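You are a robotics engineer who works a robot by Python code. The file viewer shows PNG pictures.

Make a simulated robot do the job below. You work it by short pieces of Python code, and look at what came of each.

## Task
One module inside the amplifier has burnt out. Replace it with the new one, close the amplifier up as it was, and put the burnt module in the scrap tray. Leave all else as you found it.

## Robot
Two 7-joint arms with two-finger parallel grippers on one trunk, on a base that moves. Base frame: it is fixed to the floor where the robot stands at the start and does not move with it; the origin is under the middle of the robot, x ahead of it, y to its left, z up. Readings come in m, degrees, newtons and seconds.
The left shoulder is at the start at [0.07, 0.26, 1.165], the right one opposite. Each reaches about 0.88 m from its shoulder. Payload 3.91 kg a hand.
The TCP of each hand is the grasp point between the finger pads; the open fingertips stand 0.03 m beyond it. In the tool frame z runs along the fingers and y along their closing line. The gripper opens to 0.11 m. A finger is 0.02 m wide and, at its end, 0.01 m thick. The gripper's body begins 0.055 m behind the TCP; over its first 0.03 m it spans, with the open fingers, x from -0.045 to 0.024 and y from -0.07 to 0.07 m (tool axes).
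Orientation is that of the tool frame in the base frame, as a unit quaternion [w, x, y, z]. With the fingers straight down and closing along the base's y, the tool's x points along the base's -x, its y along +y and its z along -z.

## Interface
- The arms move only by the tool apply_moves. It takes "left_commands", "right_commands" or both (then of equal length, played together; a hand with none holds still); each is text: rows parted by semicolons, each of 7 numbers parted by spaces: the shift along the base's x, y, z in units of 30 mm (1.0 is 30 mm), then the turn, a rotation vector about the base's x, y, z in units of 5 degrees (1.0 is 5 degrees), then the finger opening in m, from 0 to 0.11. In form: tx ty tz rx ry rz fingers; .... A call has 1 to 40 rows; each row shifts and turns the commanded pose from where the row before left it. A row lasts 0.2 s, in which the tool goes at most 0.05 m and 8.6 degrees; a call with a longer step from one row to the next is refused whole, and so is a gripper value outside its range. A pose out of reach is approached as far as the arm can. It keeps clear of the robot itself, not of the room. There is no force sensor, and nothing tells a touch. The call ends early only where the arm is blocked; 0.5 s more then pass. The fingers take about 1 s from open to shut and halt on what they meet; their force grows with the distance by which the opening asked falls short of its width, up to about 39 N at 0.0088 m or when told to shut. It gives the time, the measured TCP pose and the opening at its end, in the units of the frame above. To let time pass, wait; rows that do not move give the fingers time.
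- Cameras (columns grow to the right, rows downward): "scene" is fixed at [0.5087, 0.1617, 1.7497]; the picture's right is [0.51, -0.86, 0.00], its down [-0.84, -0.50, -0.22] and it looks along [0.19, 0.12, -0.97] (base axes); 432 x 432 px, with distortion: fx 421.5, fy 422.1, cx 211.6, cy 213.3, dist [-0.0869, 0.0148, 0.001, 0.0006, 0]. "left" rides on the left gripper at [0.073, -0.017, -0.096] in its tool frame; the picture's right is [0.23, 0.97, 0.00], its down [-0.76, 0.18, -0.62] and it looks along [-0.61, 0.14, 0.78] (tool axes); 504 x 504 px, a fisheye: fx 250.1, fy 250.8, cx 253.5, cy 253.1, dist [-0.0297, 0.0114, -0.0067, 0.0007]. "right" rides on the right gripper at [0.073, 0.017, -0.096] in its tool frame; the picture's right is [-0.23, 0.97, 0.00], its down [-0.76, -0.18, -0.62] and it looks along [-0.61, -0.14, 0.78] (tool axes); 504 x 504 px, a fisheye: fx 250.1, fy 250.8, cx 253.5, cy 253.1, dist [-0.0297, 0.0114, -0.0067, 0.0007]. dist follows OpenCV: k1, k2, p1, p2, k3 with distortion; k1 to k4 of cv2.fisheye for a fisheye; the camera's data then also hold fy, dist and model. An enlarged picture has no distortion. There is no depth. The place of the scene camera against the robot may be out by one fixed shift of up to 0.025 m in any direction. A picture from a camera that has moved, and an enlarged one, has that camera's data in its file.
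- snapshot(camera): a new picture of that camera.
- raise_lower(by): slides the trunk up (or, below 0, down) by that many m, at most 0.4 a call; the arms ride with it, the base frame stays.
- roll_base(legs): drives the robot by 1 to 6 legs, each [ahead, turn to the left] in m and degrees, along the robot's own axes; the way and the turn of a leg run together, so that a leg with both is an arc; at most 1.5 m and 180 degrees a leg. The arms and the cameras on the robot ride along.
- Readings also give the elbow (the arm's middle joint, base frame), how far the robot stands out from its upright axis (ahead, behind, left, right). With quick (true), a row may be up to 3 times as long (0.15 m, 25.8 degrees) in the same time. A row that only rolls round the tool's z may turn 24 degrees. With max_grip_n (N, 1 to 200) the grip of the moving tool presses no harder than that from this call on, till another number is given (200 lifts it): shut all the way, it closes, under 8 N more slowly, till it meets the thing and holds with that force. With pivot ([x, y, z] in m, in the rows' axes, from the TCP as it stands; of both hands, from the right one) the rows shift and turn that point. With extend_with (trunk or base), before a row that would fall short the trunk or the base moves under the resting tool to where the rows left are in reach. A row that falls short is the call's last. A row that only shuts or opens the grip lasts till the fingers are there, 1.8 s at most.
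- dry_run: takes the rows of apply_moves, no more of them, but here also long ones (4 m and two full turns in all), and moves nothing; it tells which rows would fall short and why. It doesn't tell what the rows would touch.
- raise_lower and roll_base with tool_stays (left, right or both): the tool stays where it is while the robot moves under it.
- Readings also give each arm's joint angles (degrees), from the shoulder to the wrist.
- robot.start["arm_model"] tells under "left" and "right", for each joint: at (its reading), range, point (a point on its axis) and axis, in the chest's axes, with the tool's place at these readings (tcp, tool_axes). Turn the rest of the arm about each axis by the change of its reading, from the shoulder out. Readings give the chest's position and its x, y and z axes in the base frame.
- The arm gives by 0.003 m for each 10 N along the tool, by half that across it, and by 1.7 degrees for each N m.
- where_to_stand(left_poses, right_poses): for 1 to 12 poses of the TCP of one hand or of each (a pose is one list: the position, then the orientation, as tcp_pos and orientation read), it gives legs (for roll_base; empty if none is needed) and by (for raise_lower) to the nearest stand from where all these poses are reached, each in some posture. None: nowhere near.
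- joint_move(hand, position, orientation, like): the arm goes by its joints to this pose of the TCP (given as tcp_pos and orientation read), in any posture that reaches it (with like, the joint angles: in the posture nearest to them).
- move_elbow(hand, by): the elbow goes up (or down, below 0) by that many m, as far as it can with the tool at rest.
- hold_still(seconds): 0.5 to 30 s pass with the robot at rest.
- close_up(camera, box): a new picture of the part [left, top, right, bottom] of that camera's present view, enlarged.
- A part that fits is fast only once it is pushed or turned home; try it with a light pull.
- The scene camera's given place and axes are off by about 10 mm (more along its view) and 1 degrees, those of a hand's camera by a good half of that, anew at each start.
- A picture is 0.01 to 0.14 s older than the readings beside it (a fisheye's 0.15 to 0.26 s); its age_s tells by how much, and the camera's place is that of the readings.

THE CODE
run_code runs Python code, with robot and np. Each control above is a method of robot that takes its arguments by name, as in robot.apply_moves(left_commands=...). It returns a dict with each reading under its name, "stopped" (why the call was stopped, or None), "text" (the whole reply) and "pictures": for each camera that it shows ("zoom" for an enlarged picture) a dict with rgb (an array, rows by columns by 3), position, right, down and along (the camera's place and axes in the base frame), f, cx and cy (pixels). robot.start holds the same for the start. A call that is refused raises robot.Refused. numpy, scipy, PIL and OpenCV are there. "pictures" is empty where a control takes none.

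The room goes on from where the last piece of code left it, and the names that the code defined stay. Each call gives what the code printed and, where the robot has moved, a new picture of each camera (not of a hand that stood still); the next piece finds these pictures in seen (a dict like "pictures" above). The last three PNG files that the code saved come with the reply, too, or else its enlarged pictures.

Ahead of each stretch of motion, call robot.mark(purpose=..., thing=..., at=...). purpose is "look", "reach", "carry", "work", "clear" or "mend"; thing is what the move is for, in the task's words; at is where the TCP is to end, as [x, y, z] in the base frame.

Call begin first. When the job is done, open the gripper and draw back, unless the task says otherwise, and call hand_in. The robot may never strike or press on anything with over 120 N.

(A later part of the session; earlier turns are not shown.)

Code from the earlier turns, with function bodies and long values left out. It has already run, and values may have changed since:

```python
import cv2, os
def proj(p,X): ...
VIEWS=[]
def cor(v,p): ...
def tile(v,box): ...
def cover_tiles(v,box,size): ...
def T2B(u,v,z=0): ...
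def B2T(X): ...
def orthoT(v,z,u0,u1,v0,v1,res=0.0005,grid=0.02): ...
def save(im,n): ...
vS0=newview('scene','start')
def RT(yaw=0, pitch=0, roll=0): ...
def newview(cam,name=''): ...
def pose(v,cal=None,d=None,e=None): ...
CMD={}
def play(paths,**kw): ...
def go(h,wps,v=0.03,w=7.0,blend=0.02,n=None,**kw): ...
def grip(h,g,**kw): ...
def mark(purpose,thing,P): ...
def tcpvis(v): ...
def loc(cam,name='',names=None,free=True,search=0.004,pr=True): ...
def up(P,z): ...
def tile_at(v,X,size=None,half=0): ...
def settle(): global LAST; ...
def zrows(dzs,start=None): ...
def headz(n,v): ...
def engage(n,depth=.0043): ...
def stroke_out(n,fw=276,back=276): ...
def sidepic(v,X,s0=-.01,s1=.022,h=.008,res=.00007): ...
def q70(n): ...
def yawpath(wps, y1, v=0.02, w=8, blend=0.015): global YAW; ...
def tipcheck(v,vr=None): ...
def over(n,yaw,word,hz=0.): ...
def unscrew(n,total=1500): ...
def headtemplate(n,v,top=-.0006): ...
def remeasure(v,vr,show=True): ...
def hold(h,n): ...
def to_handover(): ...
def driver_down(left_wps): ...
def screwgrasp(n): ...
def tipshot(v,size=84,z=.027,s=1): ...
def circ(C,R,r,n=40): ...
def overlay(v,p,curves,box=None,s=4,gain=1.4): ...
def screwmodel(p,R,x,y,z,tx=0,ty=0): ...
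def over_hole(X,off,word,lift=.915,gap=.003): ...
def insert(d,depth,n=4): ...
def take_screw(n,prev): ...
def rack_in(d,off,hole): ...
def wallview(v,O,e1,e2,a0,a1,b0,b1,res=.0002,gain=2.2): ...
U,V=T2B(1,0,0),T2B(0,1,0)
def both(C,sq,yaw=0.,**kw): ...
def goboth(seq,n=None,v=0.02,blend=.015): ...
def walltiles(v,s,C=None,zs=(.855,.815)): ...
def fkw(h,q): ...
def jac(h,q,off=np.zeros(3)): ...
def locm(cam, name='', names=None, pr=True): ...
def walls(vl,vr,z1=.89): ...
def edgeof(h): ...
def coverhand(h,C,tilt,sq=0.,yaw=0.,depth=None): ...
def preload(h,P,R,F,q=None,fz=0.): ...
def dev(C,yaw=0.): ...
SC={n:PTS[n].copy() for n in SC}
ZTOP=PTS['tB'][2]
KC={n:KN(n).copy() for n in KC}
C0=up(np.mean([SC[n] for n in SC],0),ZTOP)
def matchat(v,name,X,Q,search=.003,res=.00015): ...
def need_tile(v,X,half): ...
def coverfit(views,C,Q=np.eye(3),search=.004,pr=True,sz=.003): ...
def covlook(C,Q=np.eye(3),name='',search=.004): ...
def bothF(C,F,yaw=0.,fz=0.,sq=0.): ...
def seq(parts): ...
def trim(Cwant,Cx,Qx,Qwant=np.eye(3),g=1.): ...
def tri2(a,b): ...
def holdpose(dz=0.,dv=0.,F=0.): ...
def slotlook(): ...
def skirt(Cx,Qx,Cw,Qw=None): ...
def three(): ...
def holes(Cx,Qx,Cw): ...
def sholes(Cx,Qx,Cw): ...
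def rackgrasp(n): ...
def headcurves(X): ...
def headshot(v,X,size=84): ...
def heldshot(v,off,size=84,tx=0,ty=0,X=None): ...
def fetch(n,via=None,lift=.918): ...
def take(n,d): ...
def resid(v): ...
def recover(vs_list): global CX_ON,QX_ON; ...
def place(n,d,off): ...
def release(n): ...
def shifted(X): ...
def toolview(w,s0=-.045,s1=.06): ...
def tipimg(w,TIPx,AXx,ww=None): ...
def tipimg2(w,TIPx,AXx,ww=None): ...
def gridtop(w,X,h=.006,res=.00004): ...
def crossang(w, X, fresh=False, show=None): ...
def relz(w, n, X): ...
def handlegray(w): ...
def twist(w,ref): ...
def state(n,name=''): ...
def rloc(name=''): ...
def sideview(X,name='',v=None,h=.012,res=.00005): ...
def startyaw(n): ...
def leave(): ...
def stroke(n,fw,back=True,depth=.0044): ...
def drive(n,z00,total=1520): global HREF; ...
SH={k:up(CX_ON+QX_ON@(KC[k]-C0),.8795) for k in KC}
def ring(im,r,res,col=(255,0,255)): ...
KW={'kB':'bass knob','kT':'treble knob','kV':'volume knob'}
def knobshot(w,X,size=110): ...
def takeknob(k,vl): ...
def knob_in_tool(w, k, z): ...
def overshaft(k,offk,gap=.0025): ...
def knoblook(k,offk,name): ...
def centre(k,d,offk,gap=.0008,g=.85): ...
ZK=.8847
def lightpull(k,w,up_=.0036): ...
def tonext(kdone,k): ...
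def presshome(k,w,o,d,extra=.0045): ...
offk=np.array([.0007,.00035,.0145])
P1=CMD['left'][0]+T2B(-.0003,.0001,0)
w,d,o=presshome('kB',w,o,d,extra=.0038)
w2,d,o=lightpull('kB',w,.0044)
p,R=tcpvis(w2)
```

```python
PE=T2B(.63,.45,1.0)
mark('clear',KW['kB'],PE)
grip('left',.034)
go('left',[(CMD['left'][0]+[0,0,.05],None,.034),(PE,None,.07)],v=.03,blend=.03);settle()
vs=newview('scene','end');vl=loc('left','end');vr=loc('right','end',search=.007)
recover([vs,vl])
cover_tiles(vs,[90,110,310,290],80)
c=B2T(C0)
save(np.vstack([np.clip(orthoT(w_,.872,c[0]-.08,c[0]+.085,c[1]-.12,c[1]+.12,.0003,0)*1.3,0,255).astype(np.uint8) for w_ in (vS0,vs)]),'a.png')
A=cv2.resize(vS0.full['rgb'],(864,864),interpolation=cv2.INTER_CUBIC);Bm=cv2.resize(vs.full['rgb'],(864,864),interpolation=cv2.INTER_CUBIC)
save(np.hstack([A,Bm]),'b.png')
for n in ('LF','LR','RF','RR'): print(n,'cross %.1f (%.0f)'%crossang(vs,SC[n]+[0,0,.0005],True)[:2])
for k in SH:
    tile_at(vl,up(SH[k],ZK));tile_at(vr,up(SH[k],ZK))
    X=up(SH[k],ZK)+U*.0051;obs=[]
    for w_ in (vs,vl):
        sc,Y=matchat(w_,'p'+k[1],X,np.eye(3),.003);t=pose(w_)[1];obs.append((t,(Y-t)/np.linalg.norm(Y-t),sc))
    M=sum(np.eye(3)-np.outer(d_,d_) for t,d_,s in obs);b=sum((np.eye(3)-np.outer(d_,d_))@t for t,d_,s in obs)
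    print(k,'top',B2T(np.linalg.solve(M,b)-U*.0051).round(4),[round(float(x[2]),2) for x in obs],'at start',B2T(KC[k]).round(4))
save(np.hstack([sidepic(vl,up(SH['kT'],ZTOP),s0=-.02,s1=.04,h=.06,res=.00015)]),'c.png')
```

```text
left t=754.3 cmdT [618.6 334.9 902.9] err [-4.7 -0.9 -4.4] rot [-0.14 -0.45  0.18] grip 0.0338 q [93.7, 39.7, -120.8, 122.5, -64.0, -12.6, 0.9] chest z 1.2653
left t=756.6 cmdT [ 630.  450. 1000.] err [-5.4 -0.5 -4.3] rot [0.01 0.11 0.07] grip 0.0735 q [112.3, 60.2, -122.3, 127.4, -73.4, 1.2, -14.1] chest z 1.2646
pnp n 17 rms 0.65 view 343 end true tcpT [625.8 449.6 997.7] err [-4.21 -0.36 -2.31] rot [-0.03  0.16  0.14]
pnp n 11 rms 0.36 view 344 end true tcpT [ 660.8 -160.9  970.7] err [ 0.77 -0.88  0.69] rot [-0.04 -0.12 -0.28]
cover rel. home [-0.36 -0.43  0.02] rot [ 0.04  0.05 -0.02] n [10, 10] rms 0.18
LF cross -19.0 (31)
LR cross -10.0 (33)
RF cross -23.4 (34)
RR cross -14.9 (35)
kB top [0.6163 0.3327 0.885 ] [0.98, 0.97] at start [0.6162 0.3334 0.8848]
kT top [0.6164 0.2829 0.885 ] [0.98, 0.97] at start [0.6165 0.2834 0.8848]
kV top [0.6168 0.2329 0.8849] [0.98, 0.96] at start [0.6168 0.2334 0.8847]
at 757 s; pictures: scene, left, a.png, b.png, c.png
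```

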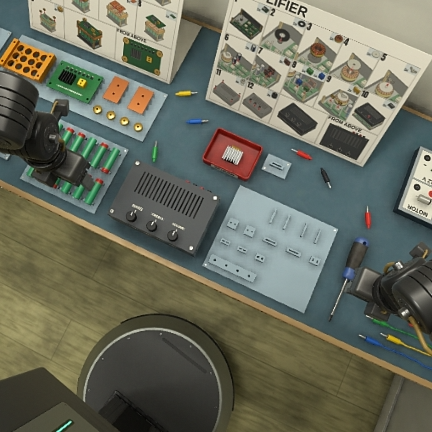

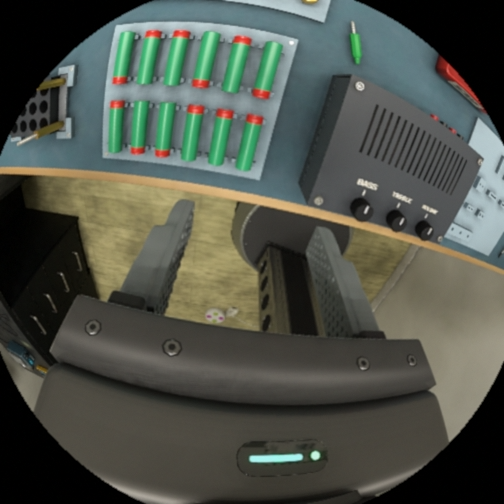

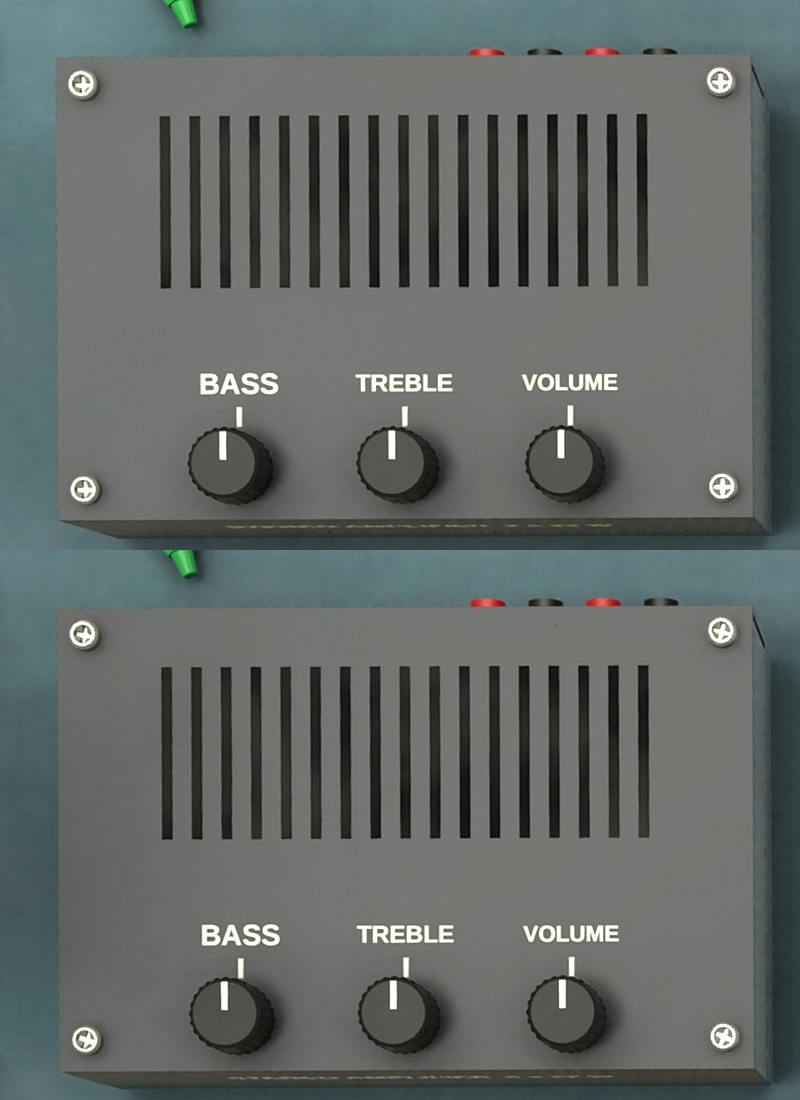

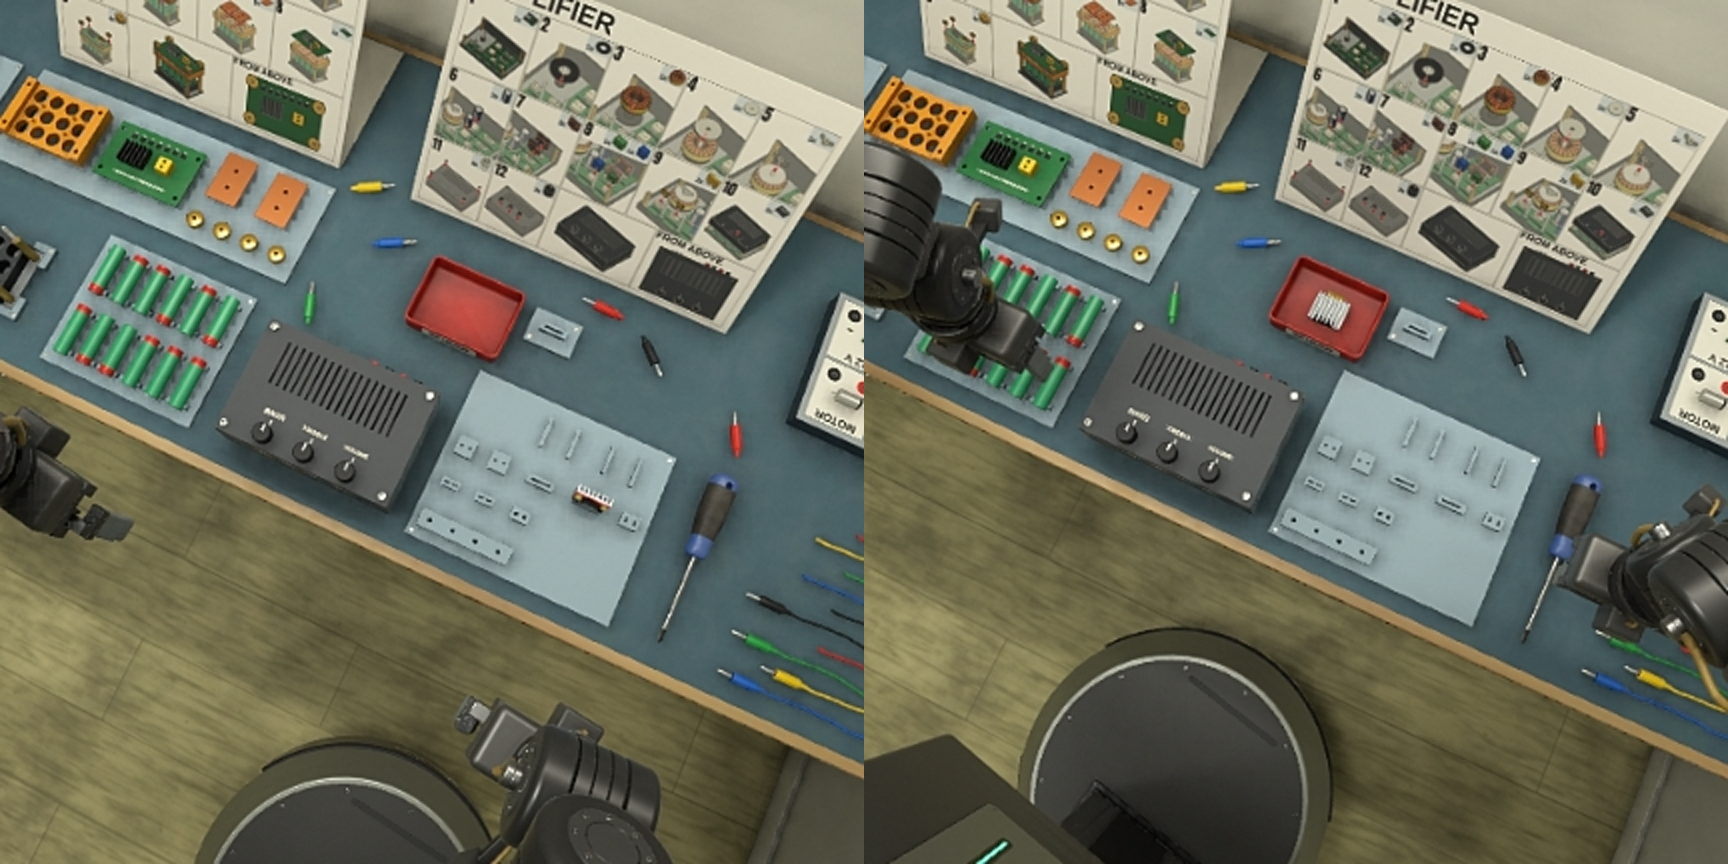

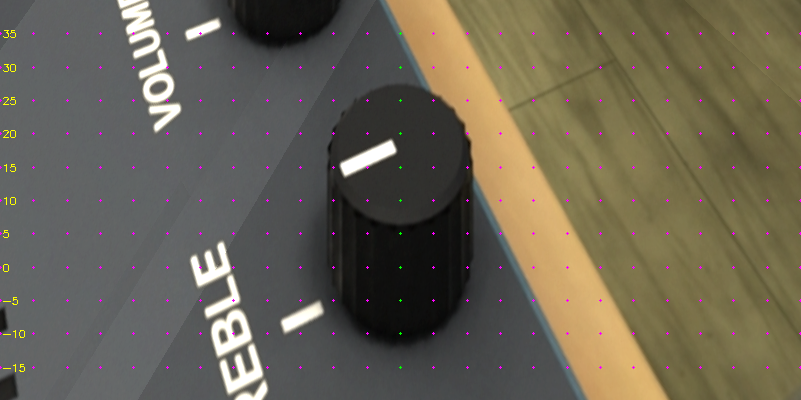

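```python
t=tile(vl,[180,272,264,356]) or vl.tiles[-1]
q=cor(vl,vl.full)
# floor point under pixel (218,315): search on the floor plane
g=np.array([[x,y,0.] for x in np.arange(-.8,.9,.005) for y in np.arange(-.2,1.2,.005)]);uv=proj(q,g);X=g[np.argmin(np.linalg.norm(uv-[218,315],axis=1))];print(X)
ims=[];names=[]
for w_ in [VIEWS[i] for i in (1,2,3,4,5,6,7,22,25,30)]+[vl]:
    u_,v_=proj(cor(w_,w_.full),X)[0]
    if 30<u_<474 and 30<v_<474:
        im=w_.full['rgb'][int(v_)-28:int(v_)+28,int(u_)-28:int(u_)+28];ims.append(cv2.resize(im,(224,224),interpolation=cv2.INTER_CUBIC));names.append((w_.id,w_.cam,w_.name))
print(names)
save(np.hstack(ims),'a.png');save(vl.tiles[-1]['rgb'],'b.png')
```

```text
[-0.795  0.295  0.   ]
[(5, 'left', 'hover'), (6, 'right', 'hover'), (7, 'left', 'pre bass'), (22, 'left', 'standby'), (25, 'left', 'handover'), (30, 'left', 'driver in hand'), (343, 'left', 'end')]
at 757 s; pictures: a.png, b.png
```

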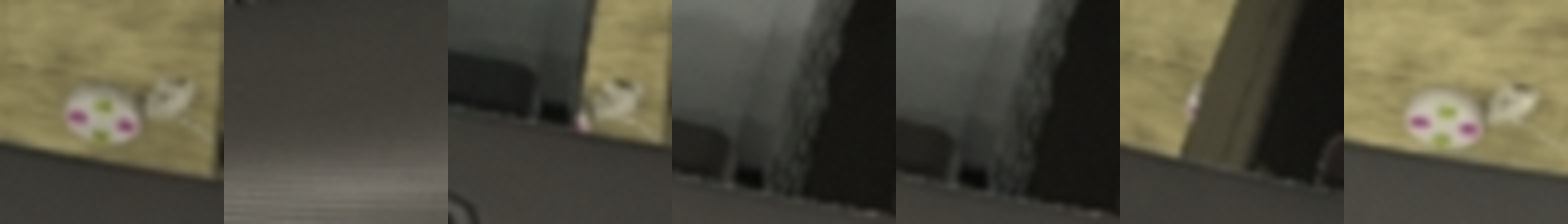

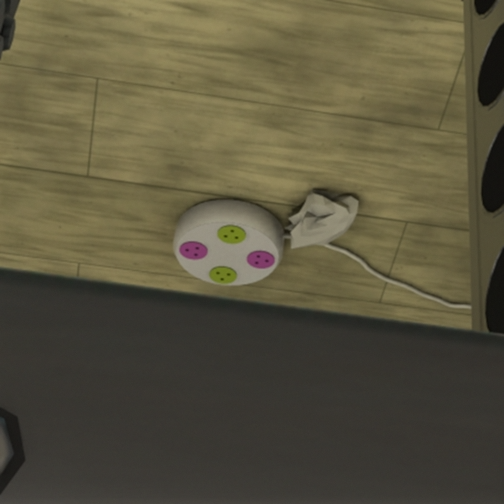

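Request:
hand_in()

```text
Handed in.
```

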